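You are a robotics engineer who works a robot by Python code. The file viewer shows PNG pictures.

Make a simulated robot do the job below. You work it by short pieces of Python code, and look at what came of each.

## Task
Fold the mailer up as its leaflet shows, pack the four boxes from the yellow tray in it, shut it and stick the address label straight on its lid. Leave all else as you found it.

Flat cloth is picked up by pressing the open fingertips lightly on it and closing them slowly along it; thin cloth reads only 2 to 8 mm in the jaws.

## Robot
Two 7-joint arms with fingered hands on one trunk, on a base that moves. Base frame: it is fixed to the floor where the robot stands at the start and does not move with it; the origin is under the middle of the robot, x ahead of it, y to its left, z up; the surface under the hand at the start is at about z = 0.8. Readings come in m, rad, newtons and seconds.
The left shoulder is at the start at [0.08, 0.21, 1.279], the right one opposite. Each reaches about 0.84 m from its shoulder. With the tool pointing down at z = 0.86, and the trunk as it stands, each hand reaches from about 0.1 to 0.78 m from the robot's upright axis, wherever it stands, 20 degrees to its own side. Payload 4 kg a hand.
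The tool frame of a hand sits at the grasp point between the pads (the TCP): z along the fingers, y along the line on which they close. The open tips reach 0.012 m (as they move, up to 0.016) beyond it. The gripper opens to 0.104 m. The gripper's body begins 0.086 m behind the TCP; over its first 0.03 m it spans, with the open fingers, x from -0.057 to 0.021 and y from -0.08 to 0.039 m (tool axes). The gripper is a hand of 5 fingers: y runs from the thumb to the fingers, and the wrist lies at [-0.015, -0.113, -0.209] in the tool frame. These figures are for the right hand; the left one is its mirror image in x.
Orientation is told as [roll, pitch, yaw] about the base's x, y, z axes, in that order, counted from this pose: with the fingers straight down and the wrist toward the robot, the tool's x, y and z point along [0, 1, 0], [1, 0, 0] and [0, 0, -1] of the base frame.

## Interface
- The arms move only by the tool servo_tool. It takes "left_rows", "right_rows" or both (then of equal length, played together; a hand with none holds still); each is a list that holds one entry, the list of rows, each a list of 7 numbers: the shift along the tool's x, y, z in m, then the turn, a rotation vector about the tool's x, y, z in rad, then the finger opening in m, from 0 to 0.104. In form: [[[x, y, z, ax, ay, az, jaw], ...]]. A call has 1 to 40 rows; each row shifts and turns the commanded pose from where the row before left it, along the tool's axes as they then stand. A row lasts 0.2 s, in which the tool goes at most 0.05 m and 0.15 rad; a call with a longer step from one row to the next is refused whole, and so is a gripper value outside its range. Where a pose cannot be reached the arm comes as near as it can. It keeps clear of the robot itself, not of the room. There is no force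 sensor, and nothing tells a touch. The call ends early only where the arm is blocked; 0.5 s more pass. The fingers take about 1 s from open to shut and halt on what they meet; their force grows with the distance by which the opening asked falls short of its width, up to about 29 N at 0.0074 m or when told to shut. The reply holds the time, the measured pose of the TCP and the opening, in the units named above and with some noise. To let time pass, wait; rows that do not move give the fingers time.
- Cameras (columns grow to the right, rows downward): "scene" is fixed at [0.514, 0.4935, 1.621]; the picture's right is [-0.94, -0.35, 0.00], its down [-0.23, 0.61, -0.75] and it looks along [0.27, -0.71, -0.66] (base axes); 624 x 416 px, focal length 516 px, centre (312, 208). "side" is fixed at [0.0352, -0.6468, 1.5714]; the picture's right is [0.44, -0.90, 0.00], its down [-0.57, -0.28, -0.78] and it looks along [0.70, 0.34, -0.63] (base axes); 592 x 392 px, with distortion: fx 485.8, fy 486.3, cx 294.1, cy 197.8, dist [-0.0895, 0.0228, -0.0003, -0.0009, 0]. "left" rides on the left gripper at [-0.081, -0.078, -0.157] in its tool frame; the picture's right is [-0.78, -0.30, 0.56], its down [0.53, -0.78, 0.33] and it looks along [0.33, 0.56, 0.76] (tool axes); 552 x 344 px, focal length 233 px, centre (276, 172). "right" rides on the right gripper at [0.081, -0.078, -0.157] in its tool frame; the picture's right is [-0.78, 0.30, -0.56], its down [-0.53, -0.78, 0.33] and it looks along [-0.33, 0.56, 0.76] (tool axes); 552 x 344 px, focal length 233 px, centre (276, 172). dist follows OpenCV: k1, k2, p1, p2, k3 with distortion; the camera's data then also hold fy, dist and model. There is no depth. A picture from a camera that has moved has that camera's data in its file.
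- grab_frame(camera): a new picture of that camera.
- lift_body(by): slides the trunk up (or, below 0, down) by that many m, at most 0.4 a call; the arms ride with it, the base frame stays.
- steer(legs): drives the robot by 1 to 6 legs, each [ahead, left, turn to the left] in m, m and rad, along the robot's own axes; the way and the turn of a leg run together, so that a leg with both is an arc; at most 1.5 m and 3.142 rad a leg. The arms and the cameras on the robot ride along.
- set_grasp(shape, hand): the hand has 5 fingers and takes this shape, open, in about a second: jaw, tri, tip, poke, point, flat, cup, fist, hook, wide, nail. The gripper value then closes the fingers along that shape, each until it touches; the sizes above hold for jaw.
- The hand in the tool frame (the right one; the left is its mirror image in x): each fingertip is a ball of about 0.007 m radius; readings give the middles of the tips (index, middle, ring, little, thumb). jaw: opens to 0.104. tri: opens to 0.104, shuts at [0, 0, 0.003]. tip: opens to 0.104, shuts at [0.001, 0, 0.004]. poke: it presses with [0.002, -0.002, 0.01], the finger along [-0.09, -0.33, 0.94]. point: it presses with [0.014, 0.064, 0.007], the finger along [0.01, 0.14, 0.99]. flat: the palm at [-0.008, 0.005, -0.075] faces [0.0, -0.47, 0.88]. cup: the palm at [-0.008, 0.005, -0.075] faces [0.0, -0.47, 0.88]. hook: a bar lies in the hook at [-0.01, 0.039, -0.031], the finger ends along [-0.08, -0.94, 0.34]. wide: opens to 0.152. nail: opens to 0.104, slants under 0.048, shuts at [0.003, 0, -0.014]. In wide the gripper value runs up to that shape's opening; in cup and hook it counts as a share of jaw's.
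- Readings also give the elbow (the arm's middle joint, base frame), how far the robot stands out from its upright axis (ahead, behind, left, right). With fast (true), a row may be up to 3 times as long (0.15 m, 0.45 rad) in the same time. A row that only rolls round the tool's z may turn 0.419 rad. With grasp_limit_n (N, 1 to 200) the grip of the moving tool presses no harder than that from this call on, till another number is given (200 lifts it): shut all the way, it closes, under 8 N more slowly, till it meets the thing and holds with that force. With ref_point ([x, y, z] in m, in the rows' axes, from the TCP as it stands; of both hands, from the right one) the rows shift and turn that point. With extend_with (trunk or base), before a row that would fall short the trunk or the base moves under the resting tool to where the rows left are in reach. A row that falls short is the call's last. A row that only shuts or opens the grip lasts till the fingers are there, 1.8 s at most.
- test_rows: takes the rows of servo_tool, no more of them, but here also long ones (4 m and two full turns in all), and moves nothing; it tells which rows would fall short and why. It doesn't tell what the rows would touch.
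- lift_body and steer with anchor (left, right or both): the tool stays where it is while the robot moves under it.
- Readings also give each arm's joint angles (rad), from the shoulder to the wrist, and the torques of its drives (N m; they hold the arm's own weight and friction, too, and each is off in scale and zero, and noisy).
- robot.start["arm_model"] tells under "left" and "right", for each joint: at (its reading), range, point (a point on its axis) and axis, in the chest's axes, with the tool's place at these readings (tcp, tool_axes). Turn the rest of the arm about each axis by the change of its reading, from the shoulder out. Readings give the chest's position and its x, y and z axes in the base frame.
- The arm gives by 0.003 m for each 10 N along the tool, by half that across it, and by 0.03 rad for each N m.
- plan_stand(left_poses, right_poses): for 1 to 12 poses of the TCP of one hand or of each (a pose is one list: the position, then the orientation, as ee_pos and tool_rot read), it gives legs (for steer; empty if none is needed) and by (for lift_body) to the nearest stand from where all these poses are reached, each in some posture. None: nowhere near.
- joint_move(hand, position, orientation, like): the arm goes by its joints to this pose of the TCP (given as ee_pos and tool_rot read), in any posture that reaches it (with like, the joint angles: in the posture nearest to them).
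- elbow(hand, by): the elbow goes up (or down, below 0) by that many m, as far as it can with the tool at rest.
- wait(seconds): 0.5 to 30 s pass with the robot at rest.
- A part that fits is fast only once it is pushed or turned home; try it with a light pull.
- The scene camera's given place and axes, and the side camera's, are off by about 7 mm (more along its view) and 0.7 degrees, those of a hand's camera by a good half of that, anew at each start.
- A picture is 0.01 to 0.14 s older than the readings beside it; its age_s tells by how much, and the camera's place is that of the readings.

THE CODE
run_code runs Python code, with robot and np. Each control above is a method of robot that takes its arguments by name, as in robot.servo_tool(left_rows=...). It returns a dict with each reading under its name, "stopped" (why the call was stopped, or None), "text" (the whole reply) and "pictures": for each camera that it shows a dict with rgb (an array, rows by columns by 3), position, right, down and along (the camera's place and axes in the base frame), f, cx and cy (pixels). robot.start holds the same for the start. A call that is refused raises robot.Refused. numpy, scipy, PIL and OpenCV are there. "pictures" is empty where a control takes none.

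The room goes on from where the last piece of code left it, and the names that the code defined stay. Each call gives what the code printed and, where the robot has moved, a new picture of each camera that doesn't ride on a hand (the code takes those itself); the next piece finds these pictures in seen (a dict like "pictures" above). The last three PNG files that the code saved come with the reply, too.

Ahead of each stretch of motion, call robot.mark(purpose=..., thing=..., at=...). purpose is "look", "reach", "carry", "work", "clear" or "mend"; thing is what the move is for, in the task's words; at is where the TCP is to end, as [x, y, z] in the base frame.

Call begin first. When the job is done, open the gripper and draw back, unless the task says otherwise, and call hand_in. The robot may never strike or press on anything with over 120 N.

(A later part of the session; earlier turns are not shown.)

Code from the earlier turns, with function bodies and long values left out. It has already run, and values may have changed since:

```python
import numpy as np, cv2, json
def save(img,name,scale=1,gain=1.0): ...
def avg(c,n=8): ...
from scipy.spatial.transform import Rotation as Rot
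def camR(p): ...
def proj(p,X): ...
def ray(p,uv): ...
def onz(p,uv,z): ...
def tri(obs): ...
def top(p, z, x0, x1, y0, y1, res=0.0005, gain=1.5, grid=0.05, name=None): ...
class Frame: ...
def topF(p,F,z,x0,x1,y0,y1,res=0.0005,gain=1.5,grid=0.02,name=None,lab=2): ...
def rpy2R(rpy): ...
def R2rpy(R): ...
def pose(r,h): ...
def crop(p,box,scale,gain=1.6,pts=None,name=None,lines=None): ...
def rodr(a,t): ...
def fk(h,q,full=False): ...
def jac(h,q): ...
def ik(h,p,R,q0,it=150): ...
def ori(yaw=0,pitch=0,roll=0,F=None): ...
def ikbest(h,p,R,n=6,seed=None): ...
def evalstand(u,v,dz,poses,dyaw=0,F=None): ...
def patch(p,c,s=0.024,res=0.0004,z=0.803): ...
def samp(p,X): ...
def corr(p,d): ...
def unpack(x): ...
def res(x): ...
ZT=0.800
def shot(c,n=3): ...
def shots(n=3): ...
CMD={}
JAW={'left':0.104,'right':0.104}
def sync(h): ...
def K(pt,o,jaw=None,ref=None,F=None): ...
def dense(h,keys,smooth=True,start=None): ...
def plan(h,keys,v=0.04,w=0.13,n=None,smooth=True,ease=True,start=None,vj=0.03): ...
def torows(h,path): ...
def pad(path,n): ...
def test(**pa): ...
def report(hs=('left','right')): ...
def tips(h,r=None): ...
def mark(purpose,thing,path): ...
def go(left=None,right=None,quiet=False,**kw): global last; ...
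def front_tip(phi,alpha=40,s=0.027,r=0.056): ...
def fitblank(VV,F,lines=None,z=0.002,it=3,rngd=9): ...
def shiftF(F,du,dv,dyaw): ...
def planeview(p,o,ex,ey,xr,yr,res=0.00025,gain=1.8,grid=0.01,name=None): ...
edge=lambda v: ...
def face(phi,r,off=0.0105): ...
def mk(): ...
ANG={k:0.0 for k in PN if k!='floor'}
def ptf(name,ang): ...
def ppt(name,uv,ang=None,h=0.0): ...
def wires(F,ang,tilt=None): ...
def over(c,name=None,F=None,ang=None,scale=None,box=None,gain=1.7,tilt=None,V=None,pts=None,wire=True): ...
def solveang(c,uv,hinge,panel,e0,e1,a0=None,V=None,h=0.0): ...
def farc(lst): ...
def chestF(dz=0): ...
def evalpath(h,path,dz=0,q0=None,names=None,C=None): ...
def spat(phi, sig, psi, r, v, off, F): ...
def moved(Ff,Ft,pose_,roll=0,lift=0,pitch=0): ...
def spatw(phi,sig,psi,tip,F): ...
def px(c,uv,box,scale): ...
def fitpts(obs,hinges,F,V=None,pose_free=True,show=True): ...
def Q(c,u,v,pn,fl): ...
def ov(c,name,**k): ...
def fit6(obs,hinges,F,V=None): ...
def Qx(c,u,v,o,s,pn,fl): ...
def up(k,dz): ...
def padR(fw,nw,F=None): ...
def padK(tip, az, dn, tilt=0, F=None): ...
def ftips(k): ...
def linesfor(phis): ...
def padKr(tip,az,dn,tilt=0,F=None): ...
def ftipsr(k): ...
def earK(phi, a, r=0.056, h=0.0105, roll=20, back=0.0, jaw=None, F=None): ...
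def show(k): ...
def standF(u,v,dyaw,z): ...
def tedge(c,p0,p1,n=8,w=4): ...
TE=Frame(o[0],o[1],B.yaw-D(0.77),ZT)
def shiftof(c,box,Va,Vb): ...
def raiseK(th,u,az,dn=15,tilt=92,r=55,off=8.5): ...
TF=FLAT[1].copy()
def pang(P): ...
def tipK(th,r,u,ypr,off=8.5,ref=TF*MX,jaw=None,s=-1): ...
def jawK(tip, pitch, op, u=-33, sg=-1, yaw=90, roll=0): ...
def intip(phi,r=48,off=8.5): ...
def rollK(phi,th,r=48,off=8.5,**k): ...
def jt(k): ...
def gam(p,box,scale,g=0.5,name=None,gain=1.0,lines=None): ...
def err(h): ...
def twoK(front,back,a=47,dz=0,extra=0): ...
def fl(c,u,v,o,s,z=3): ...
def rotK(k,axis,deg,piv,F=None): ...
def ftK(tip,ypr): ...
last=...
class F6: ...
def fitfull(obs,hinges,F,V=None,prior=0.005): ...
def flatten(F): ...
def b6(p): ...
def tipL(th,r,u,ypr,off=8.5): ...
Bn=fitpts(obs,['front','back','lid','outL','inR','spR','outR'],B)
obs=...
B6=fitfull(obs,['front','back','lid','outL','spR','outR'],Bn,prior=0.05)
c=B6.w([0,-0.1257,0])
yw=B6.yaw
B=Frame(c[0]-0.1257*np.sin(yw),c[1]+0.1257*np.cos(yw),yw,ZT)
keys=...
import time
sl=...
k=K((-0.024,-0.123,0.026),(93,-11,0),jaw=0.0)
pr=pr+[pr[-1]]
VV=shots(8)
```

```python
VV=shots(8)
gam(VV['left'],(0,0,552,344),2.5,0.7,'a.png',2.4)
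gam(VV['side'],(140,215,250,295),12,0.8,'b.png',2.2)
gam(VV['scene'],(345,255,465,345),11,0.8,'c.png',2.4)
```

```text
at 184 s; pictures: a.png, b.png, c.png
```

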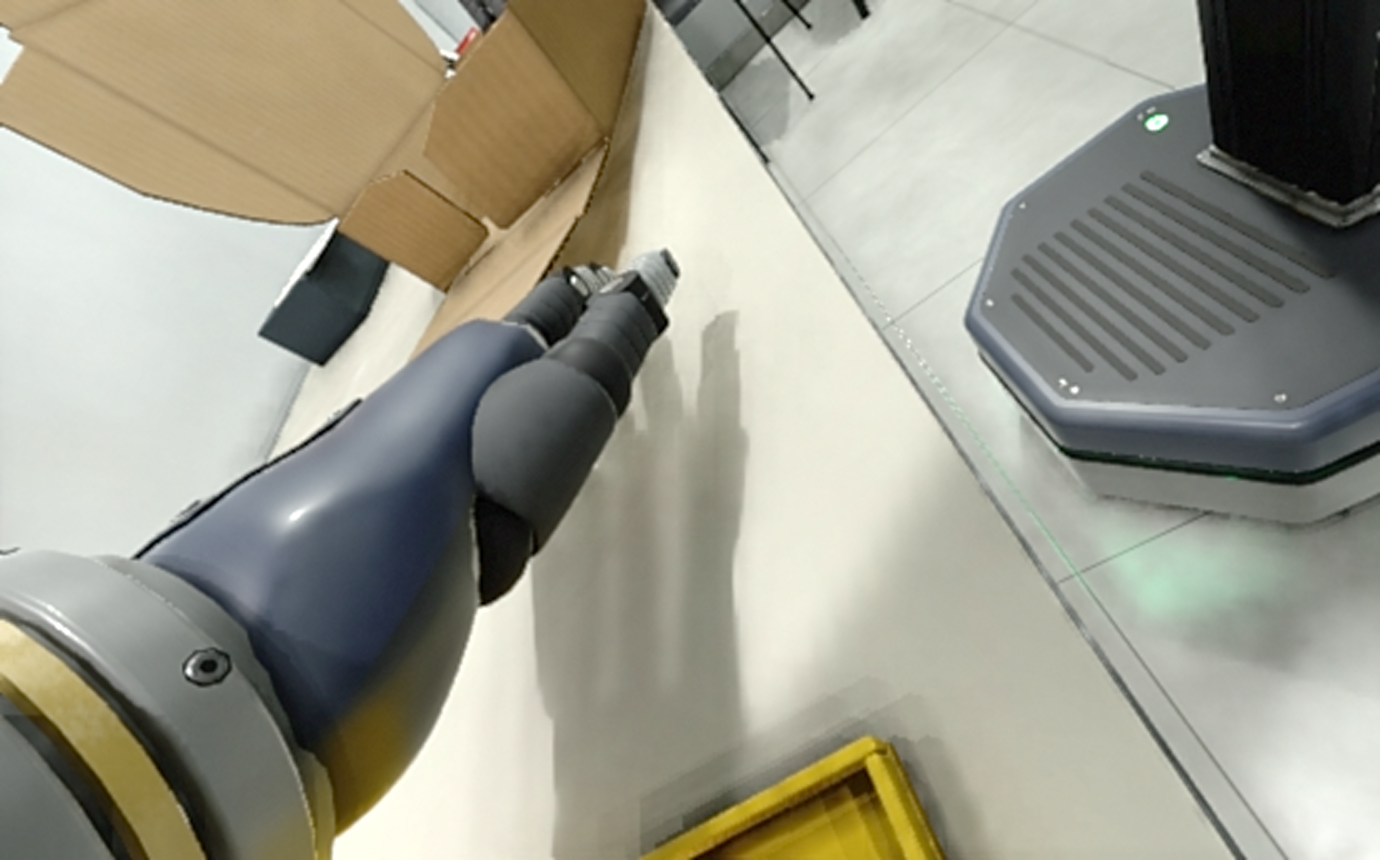

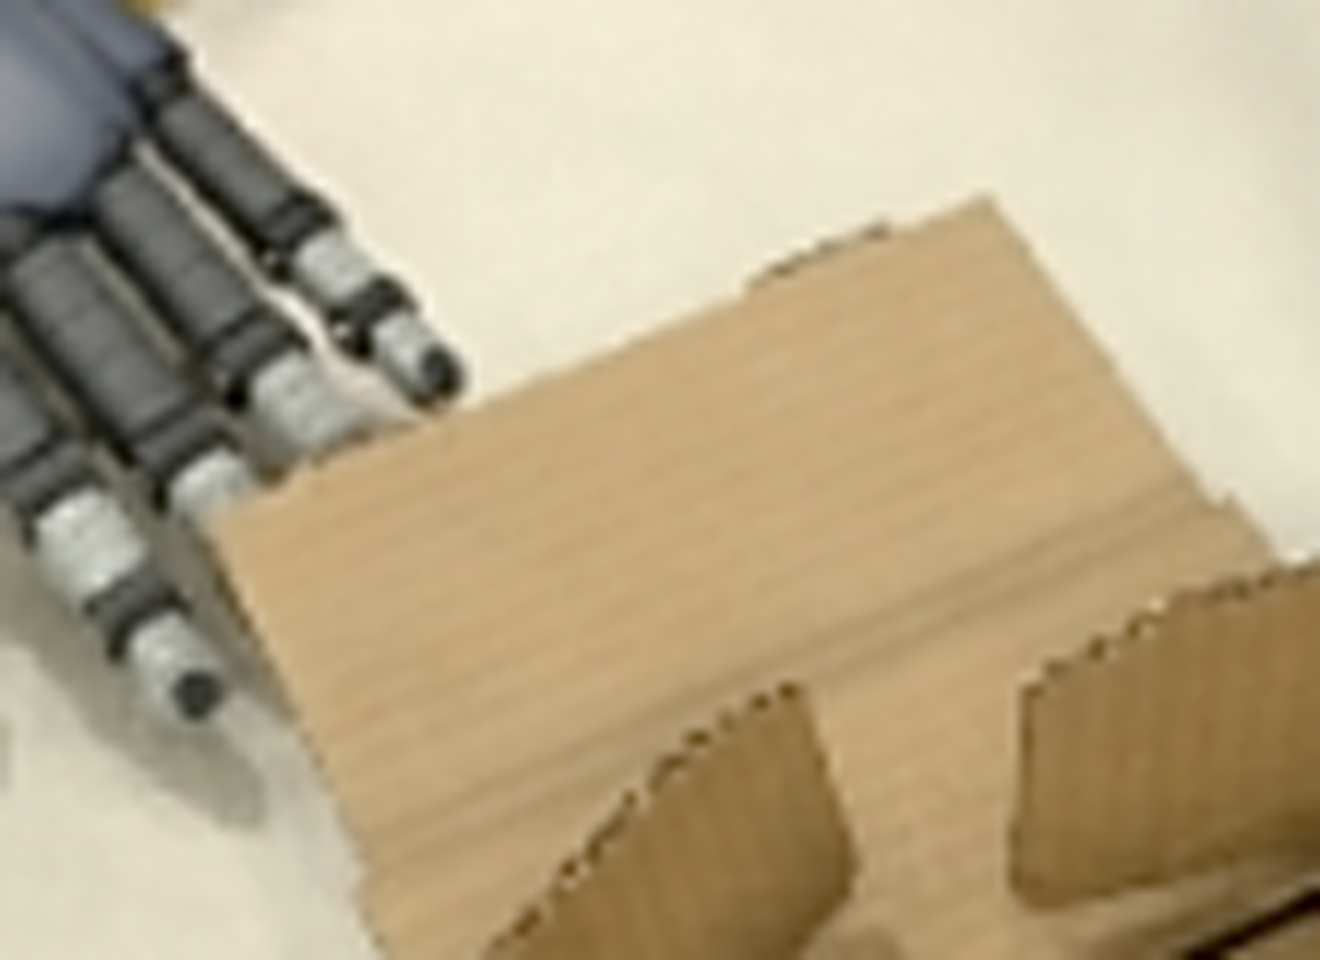

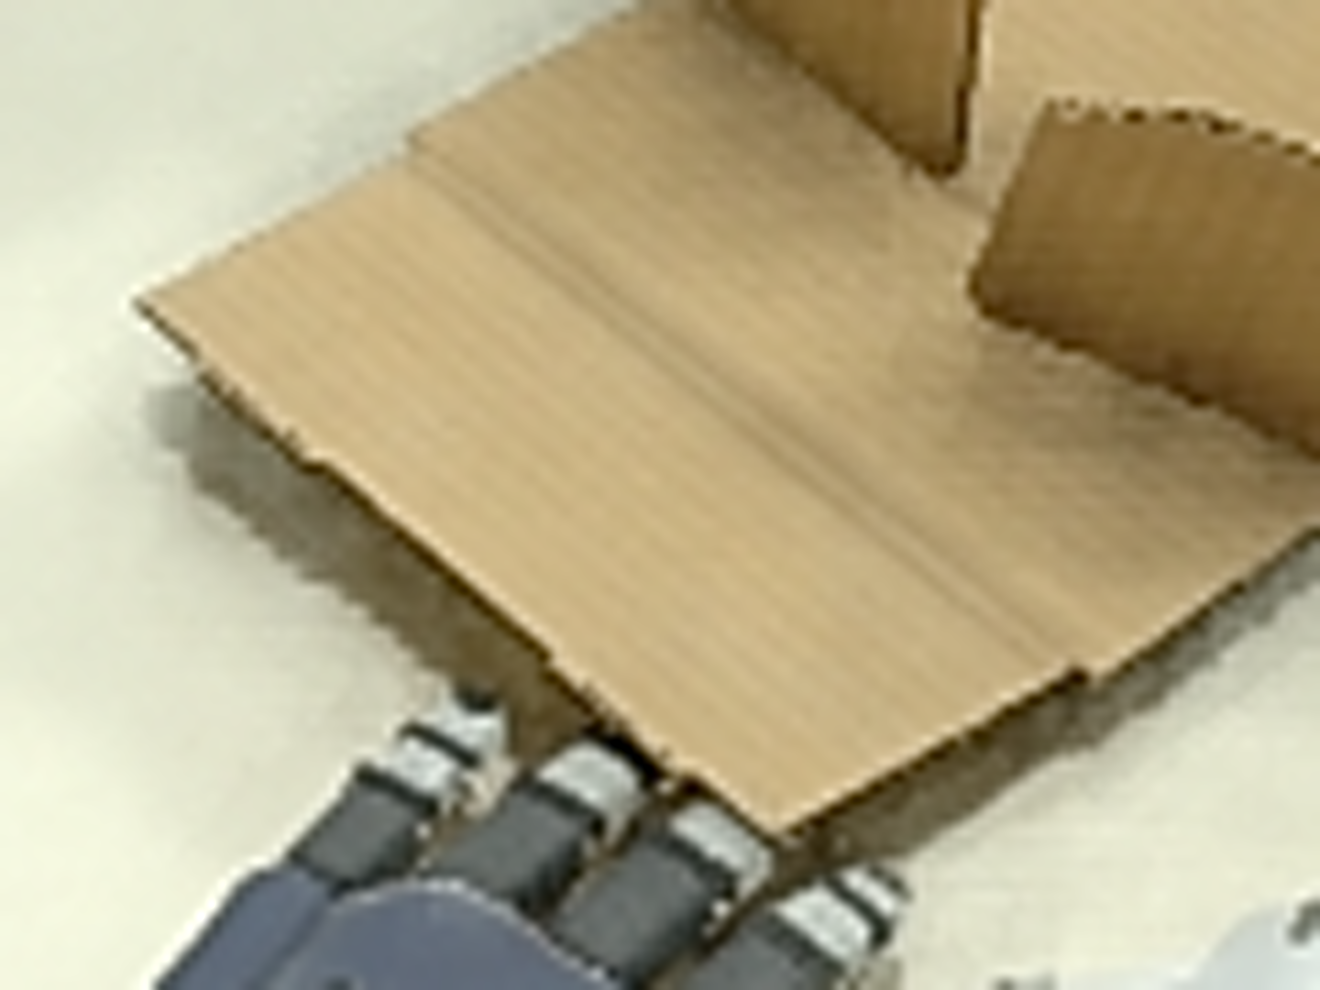

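```python
os2=(140,215); oc2=(345,255)
obs=[Qx('side',205,520,os2,12,'inL',(-75.5,280)),Qx('side',990,195,os2,12,'inL',(75.5,280)),Qx('side',1232,497,os2,12,'outL',(83,201.2)),Qx('side',358,880,os2,12,'outL',(-83,201.2)),
Qx('scene',132,300,oc2,11,'inL',(75.5,280)),Qx('scene',780,832,oc2,11,'inL',(-75.5,280)),Qx('scene',408,138,oc2,11,'outL',(83,201.2)),Qx('scene',1095,685,oc2,11,'outL',(-83,201.2)),
Qx('scene',245,75,(465,180),12,'inR',(79,-208.2)),Qx('scene',985,497,(465,180),12,'inR',(-79,-208.2)),Qx('right',153,548,(180,90),6,'outR',(-83,-125.7)),Qx('right',410,255,(180,90),6,'outR',(-83,-201.2)),Qx('right',405,170,(180,90),6,'front',(-156.5,-122.4)),
Q('left',606,142,'floor',(-82,124)),Q('left',445,292,'floor',(82,124)),Q('left',505,8,'front',(-156.5,122.4)),Q('left',338,222,'back',(156.3,122.4))]
B6=fitfull(obs,['front','back','outL','outR'],B,prior=0.05)
print(np.degrees(np.arcsin(B6.R[2,:2])))
print('corners z',(B6.w(ppt('floor',[(81,125),(81,-125),(-81,-125),(-81,125)]))[:,2]-ZT)*1000)
p,R=pose(last,'right'); print('hand in box',(B6.l(p)*1000).round(1),np.degrees(R2rpy(B6.R.T@R))[::-1].round(1)); print((B6.l(tips('right'))*1000).round(1))
ov('side','a.png',F=B6); ov('scene','b.png',F=B6)
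```

```text
origin in TE [108.8  16.4   9.1] ypr [ 78.8  -3.1 179.9] {'front': 84.6, 'back': 85.3, 'outL': 6.2, 'outR': 85.7} res [0.3 0.3 1.3 0.4 0.5 2.6 1.8 1.  0.7 0.4 1.2 0.5 0.6 5.1 1.7 3.5 0.2]
[0.11816552 3.11266968]
corners z [17.59396122  4.01905728  3.68495237 17.25985632]
hand in box [ -26.2 -126.    23. ] [99.  -8.1  0.4]
[[ -33.1 -109.    21.9]
 [ -18.2 -107.6   22.6]
 [  -1.8 -108.7   26.1]
 [  14.5 -105.4   37.2]
 [ -27.  -133.2   21.1]]
at 184 s; pictures: a.png, b.png
```

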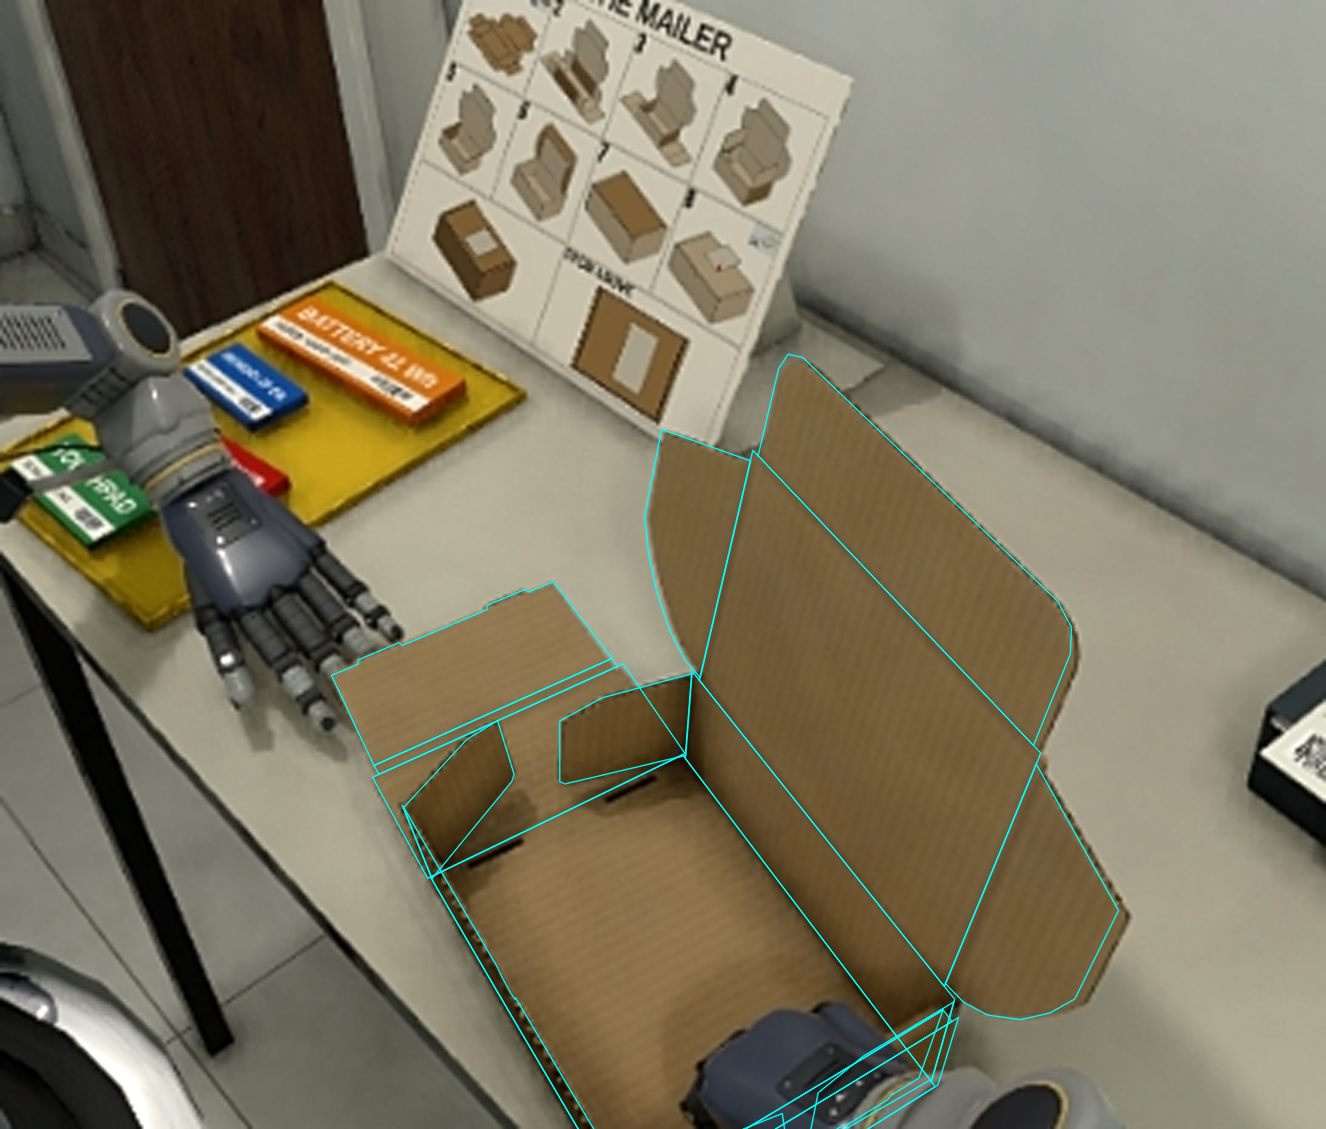

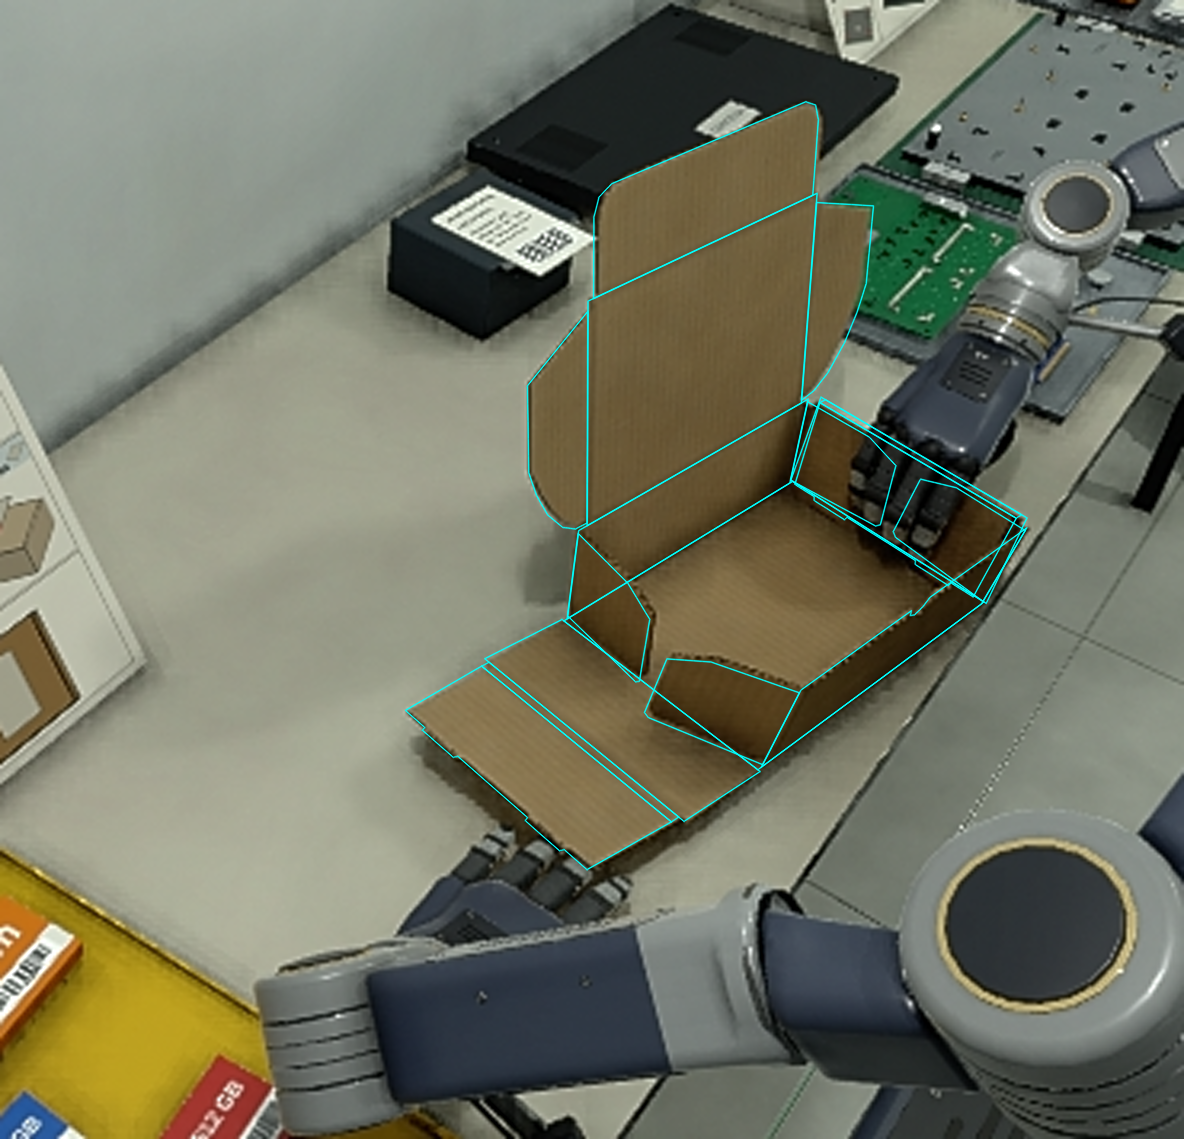

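```python
Bt=Frame(*TE.w([0.112,0.016,0])[:2],TE.yaw,ZT)
p,R=pose(last,'right'); pin=B6.l(p); Rin=B6.R.T@R
kR=(CMD['right'][0],CMD['right'][1],0.0)
kRt=(Bt.w(pin+[0,0,-0.002]),Bt.R@Rin,0.0); kRm=((kR[0]+kRt[0])/2+[0,0,0.002],Rot.from_rotvec(0.5*Rot.from_matrix(kRt[1]@kR[1].T).as_rotvec()).as_matrix()@kR[1],0.0)
pr=[kR]*4+plan('right',[kRm,kRt],v=0.01,w=0.05)
def ftT(tip,ypr): return K(np.array(tip)/1000,ypr,ref=TF,F=TE)
print(TE.l(tips('left')[1])*1000)
pl=plan('left',[ftT((70,303,26),(-88,-11,2)),ftT((58,308,55),(-87,-10,0)),ftT((58,296,98),(-88,-10,0))],v=0.02,w=0.1)
print(len(pl),len(pr)); test(left=pl,right=pr)
mark('mend','mailer',pr); go(left=pl,right=pr)
last=robot.set_grasp(shape='jaw',hand='left'); JAW['left']=0.104; B=Bt
report(); print((B.l(tips('right'))*1000).round(1)); time.sleep(0.5)
VV=shots(4); ANG.update(outL=0,outR=90)
ov('side','a.png'); ov('scene','b.png')
```

```text
[ 94.84400908 279.21898831  23.19418629]
7 10
left 7 every row is in reach
right 10 every row is in reach
t 186.3 chest z 1.2803
left tcp [-82.  373.6  58.7] ypr [-82.9 -10.1  -0.2] err [-1.6 -0.5 -1.1] [-0.2  0.2  0.1] gap 0.0961 q [ 1.4   1.2  -1.89  0.98  2.2  -1.46 -2.1 ] tau [0.21, 7.98, 3.49, 2.57, 0.86, -0.66, 0.03]
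right tcp [   5.7 -127.9   22.1] ypr [103.9  -8.   -0. ] err [ 0.4 -0.6  1.1] [ 0.1 -0.4 -0.2] gap 0.0155 q [ 0.86  1.06 -1.98  1.34  2.03 -0.87 -1.56] tau [-0.64, 9.22, 4.47, 1.76, 0.35, 0.24, -0.11]
left tcp [-69.5 380.7  59.1] ypr [-87.9 -10.1  -0.2] err [-2.  -0.3 -0.7] [-0.1  0.2  0.1] gap 0.0994 q [ 1.4   1.2  -1.89  0.98  2.2  -1.46 -2.1 ] tau [0.41, 8.13, 3.59, 3.06, 0.81, -0.58, -0.06]
right tcp [ -26.1 -126.6   22.4] ypr [98.9 -8.   0. ] err [ 0.1 -0.6  1.4] [ 0.  -0.4 -0.1] gap 0.014 q [ 0.86  1.06 -1.98  1.33  2.03 -0.87 -1.56] tau [-0.57, 9.63, 4.15, 1.89, 0.25, 0.48, -0.08]
[[ -35.  -113.2   21.2]
 [ -17.7 -111.5   22.2]
 [  -1.3 -110.8   26.6]
 [  15.2 -108.6   35.8]
 [ -26.5 -129.9   22.3]]
at 187 s; pictures: scene, side, a.png, b.png
```

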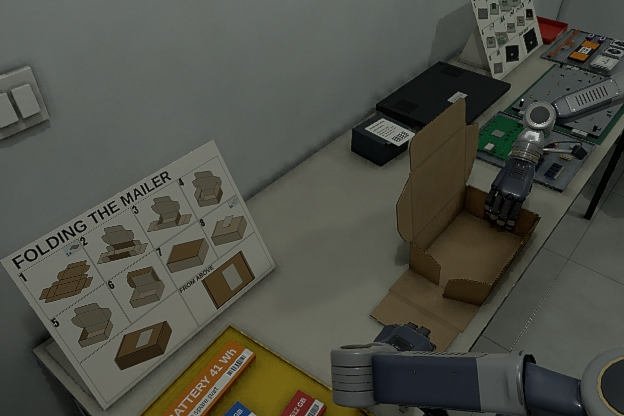

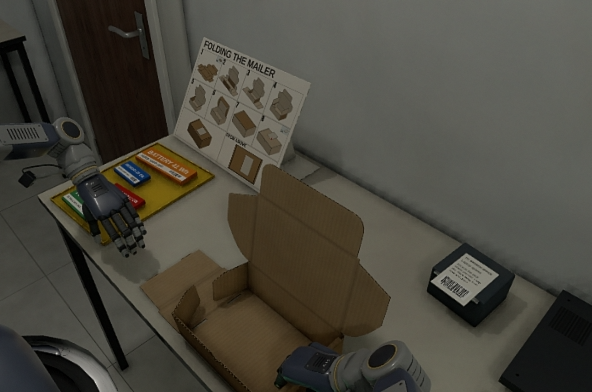

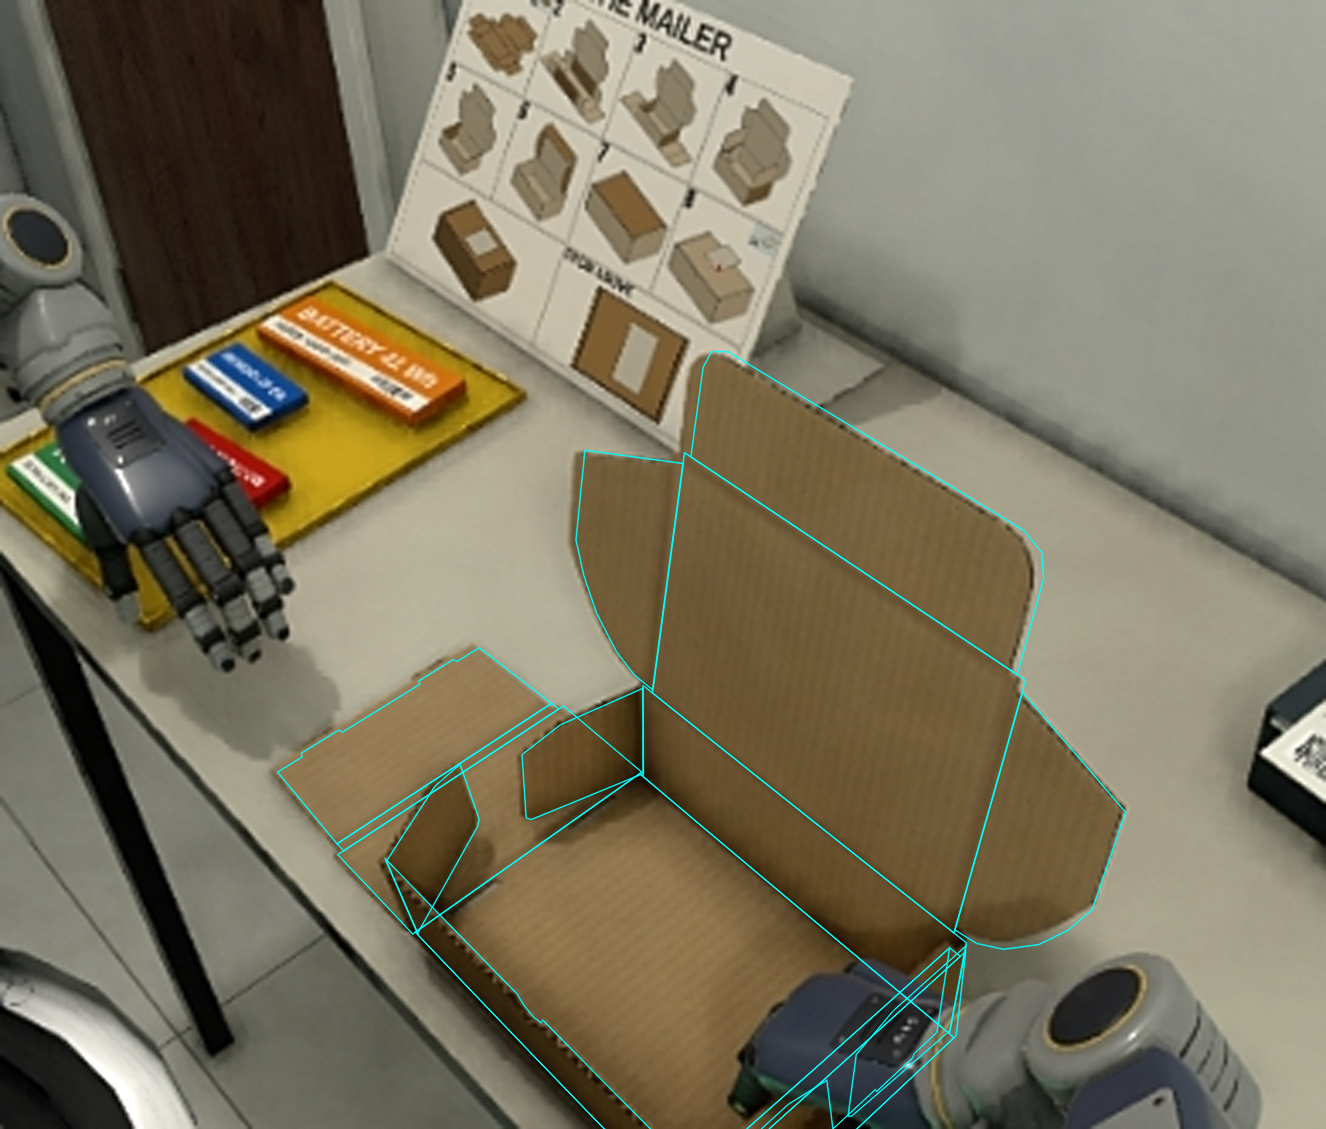

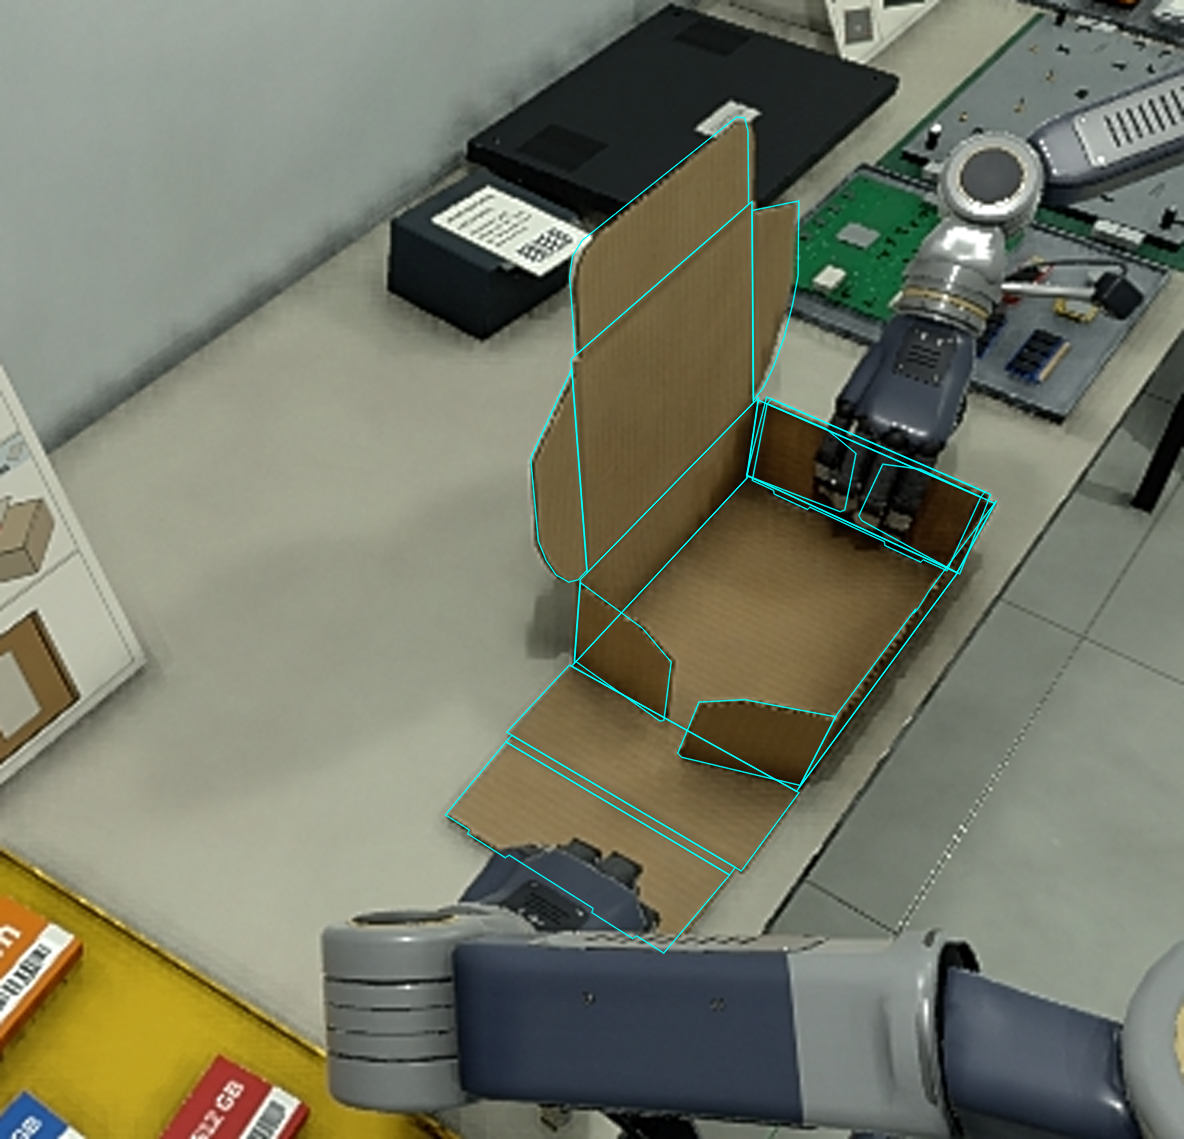

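```python
o=(-90,-10,0)
keys=[K((-0.055,0.275,0.048),o,jaw=0.045),K((-0.046,0.195,0.033),o,jaw=0.0),K((-0.046,0.11,0.03),o),K((-0.046,0.04,0.029),o),K((-0.028,-0.005,0.023),o)]
pl=plan('left',keys,v=0.032,w=0.1,vj=0.02)
print(len(pl)); r=robot.test_rows(left_rows=[torows('left',pl)]); print(r['text'][:40])
if 'every row is in reach' in r['text']:
    mark('reach','floor of the mailer',pl); go(left=pl); time.sleep(0.5)
    print((B.l(tips('right'))*1000).round(1))
    VV=shots(8); ANG.update(efL=75)
    ov('left','a.png',gain=2.4); ov('side','b.png'); ov('scene','c.png')
```

```text
14
every row is in reach
left fingertips at
t 191.2 chest z 1.2791
left tcp [-29.7  -5.   20.4] ypr [-90.3  -9.8  -0.1] err [-1.7  0.  -2.6] [ 0.2  0.1 -0.3] gap 0.0001 q [ 0.75  1.   -1.97  1.41  1.88 -0.64 -1.26] tau [0.01, 5.21, 4.04, 5.14, 0.5, 0.21, -0.02]
right tcp [ -25.9 -126.6   22.5] ypr [98.9 -8.2  0. ] err [ 0.3 -0.6  1.5] [ 0.2 -0.4 -0.1] gap 0.0139 q [ 0.85  1.08 -1.99  1.34  2.05 -0.86 -1.57] tau [-0.26, 9.77, 3.83, 1.66, 0.16, 0.23, -0.01]
[[-3.180e+01 -1.124e+02  2.060e+01]
 [-1.740e+01 -1.115e+02  2.230e+01]
 [ 1.000e-01 -1.107e+02  2.550e+01]
 [ 1.540e+01 -1.087e+02  3.590e+01]
 [-2.530e+01 -1.308e+02  2.210e+01]]
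at 192 s; pictures: scene, side, a.png, b.png, c.png
```

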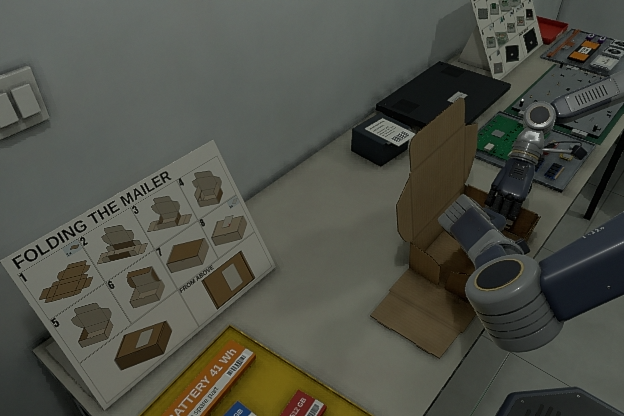

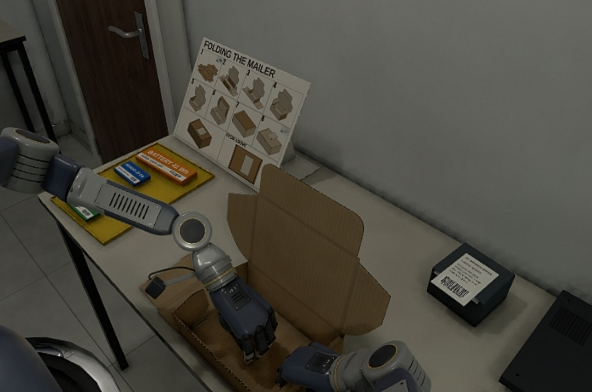

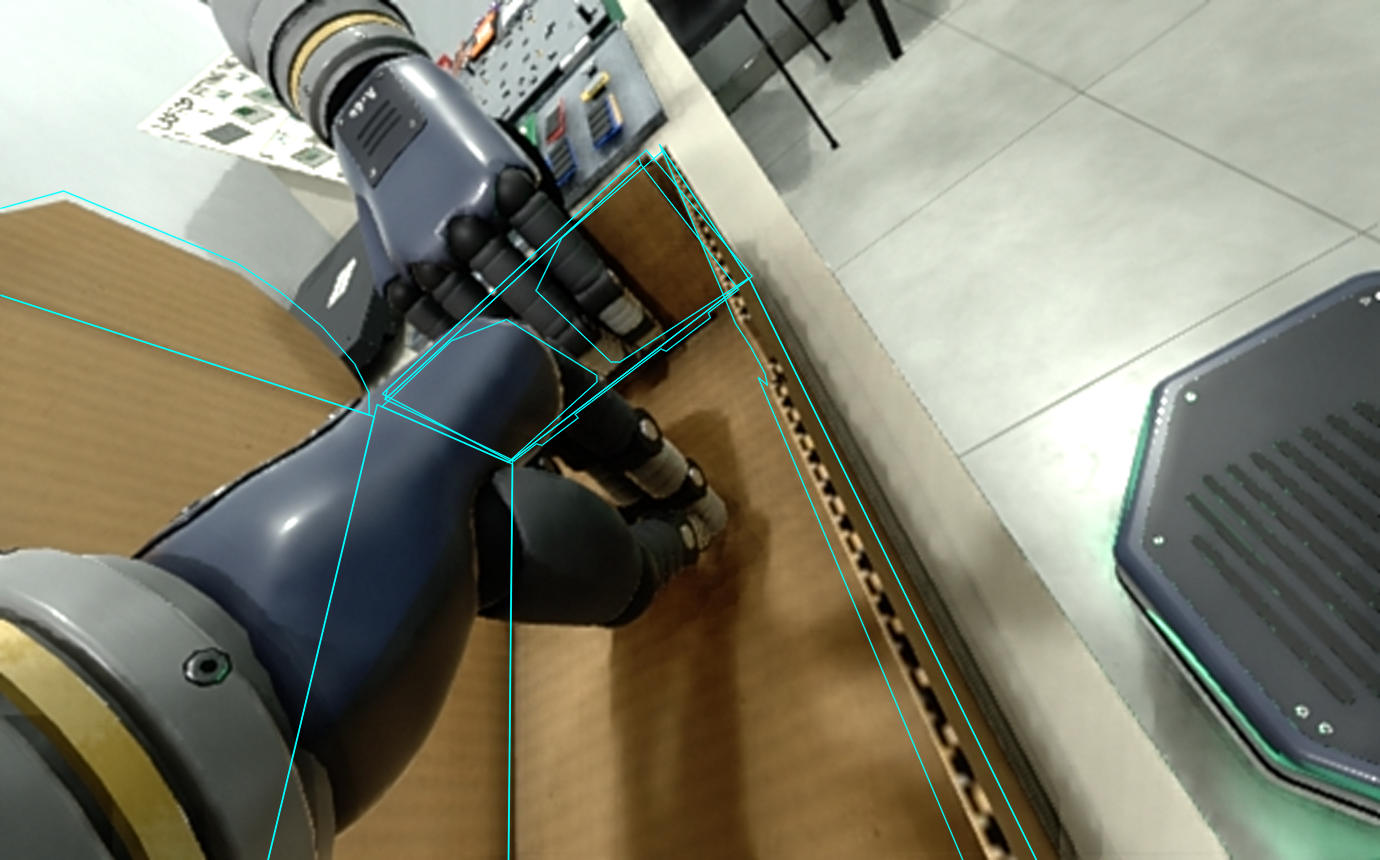

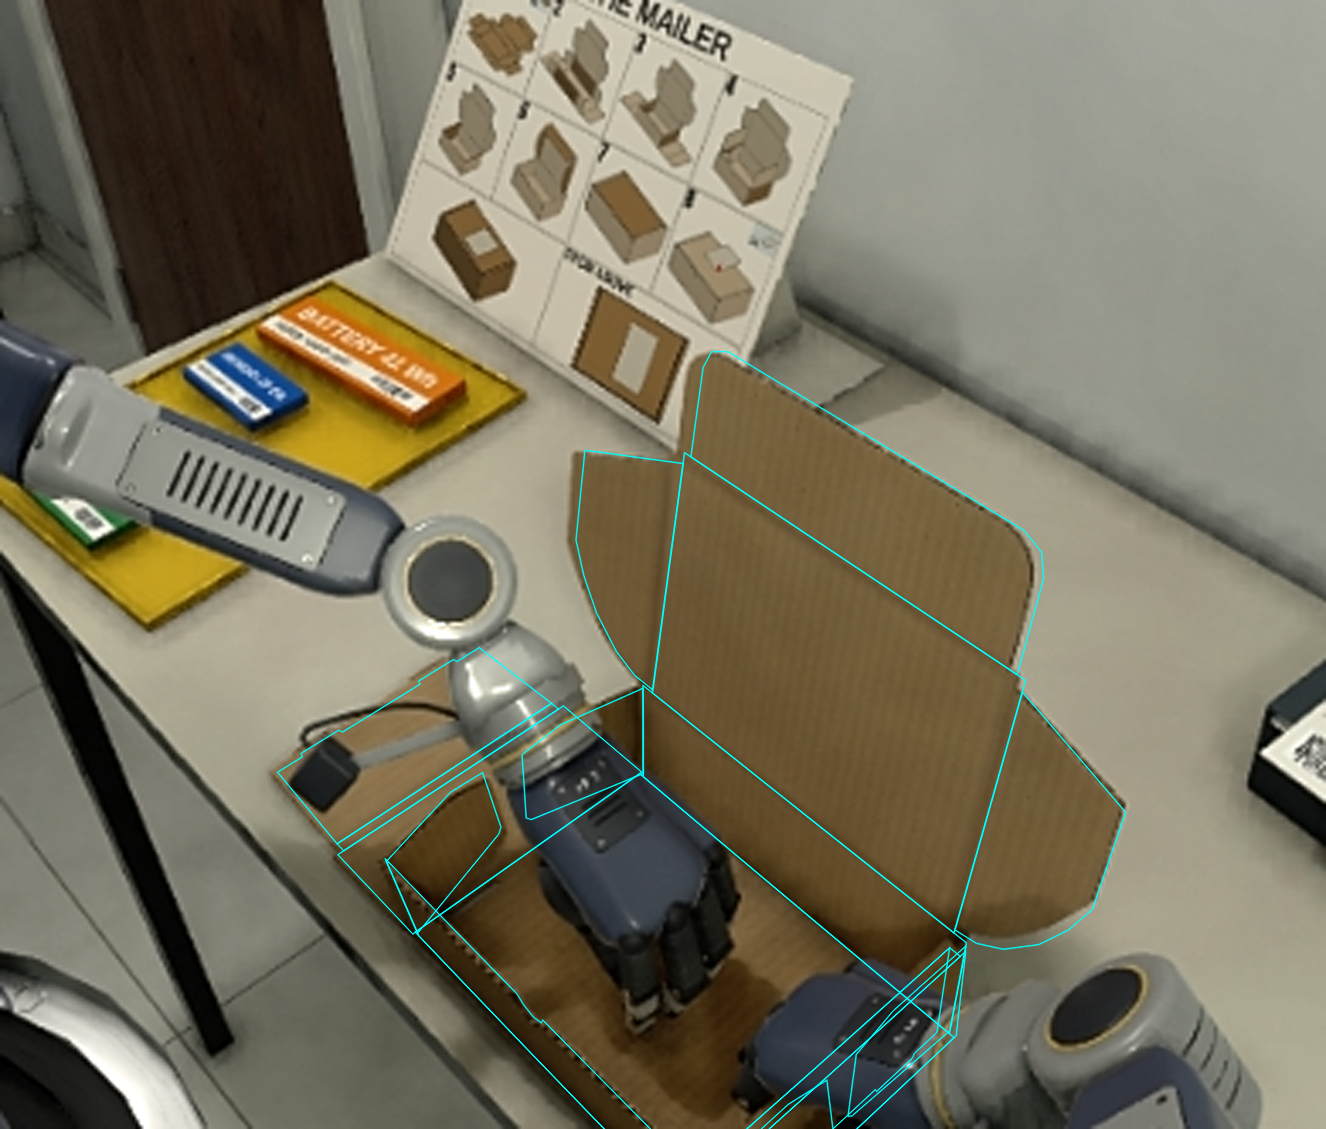

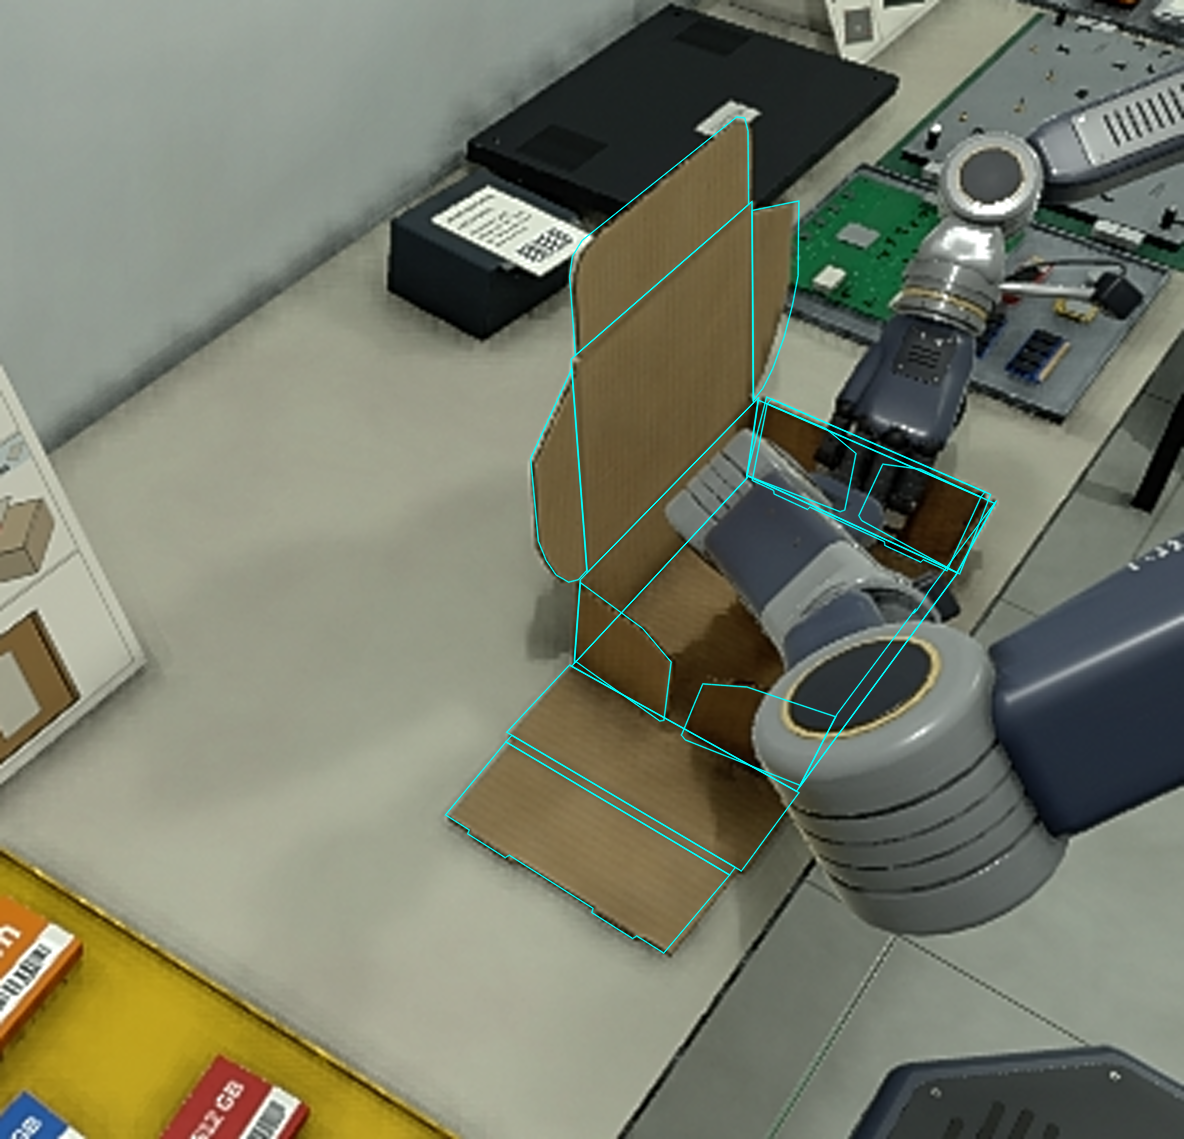

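```python
VV['left']=shot('left',20)
sl=[B.w(np.array([[u0,-117.5,3],[u1,-117.5,3],[u1,-121.8,3],[u0,-121.8,3],[u0,-117.5,3]])/1000) for u0,u1 in ((26,60),(-26,-60))]
gam(VV['left'],(240,95,310,165),16,0.6,'a.png',3.5)
gam(VV['left'],(240,95,310,165),16,0.6,'b.png',3.5,lines=wires(B,ANG)+sl)
gam(VV['left'],(215,45,315,145),11,0.6,'c.png',3.0)
print(B.l(VV['left']['position'])*1000)
```

```text
[-113.42281021  100.75855427  163.73003902]
at 192 s; pictures: a.png, b.png, c.png
```

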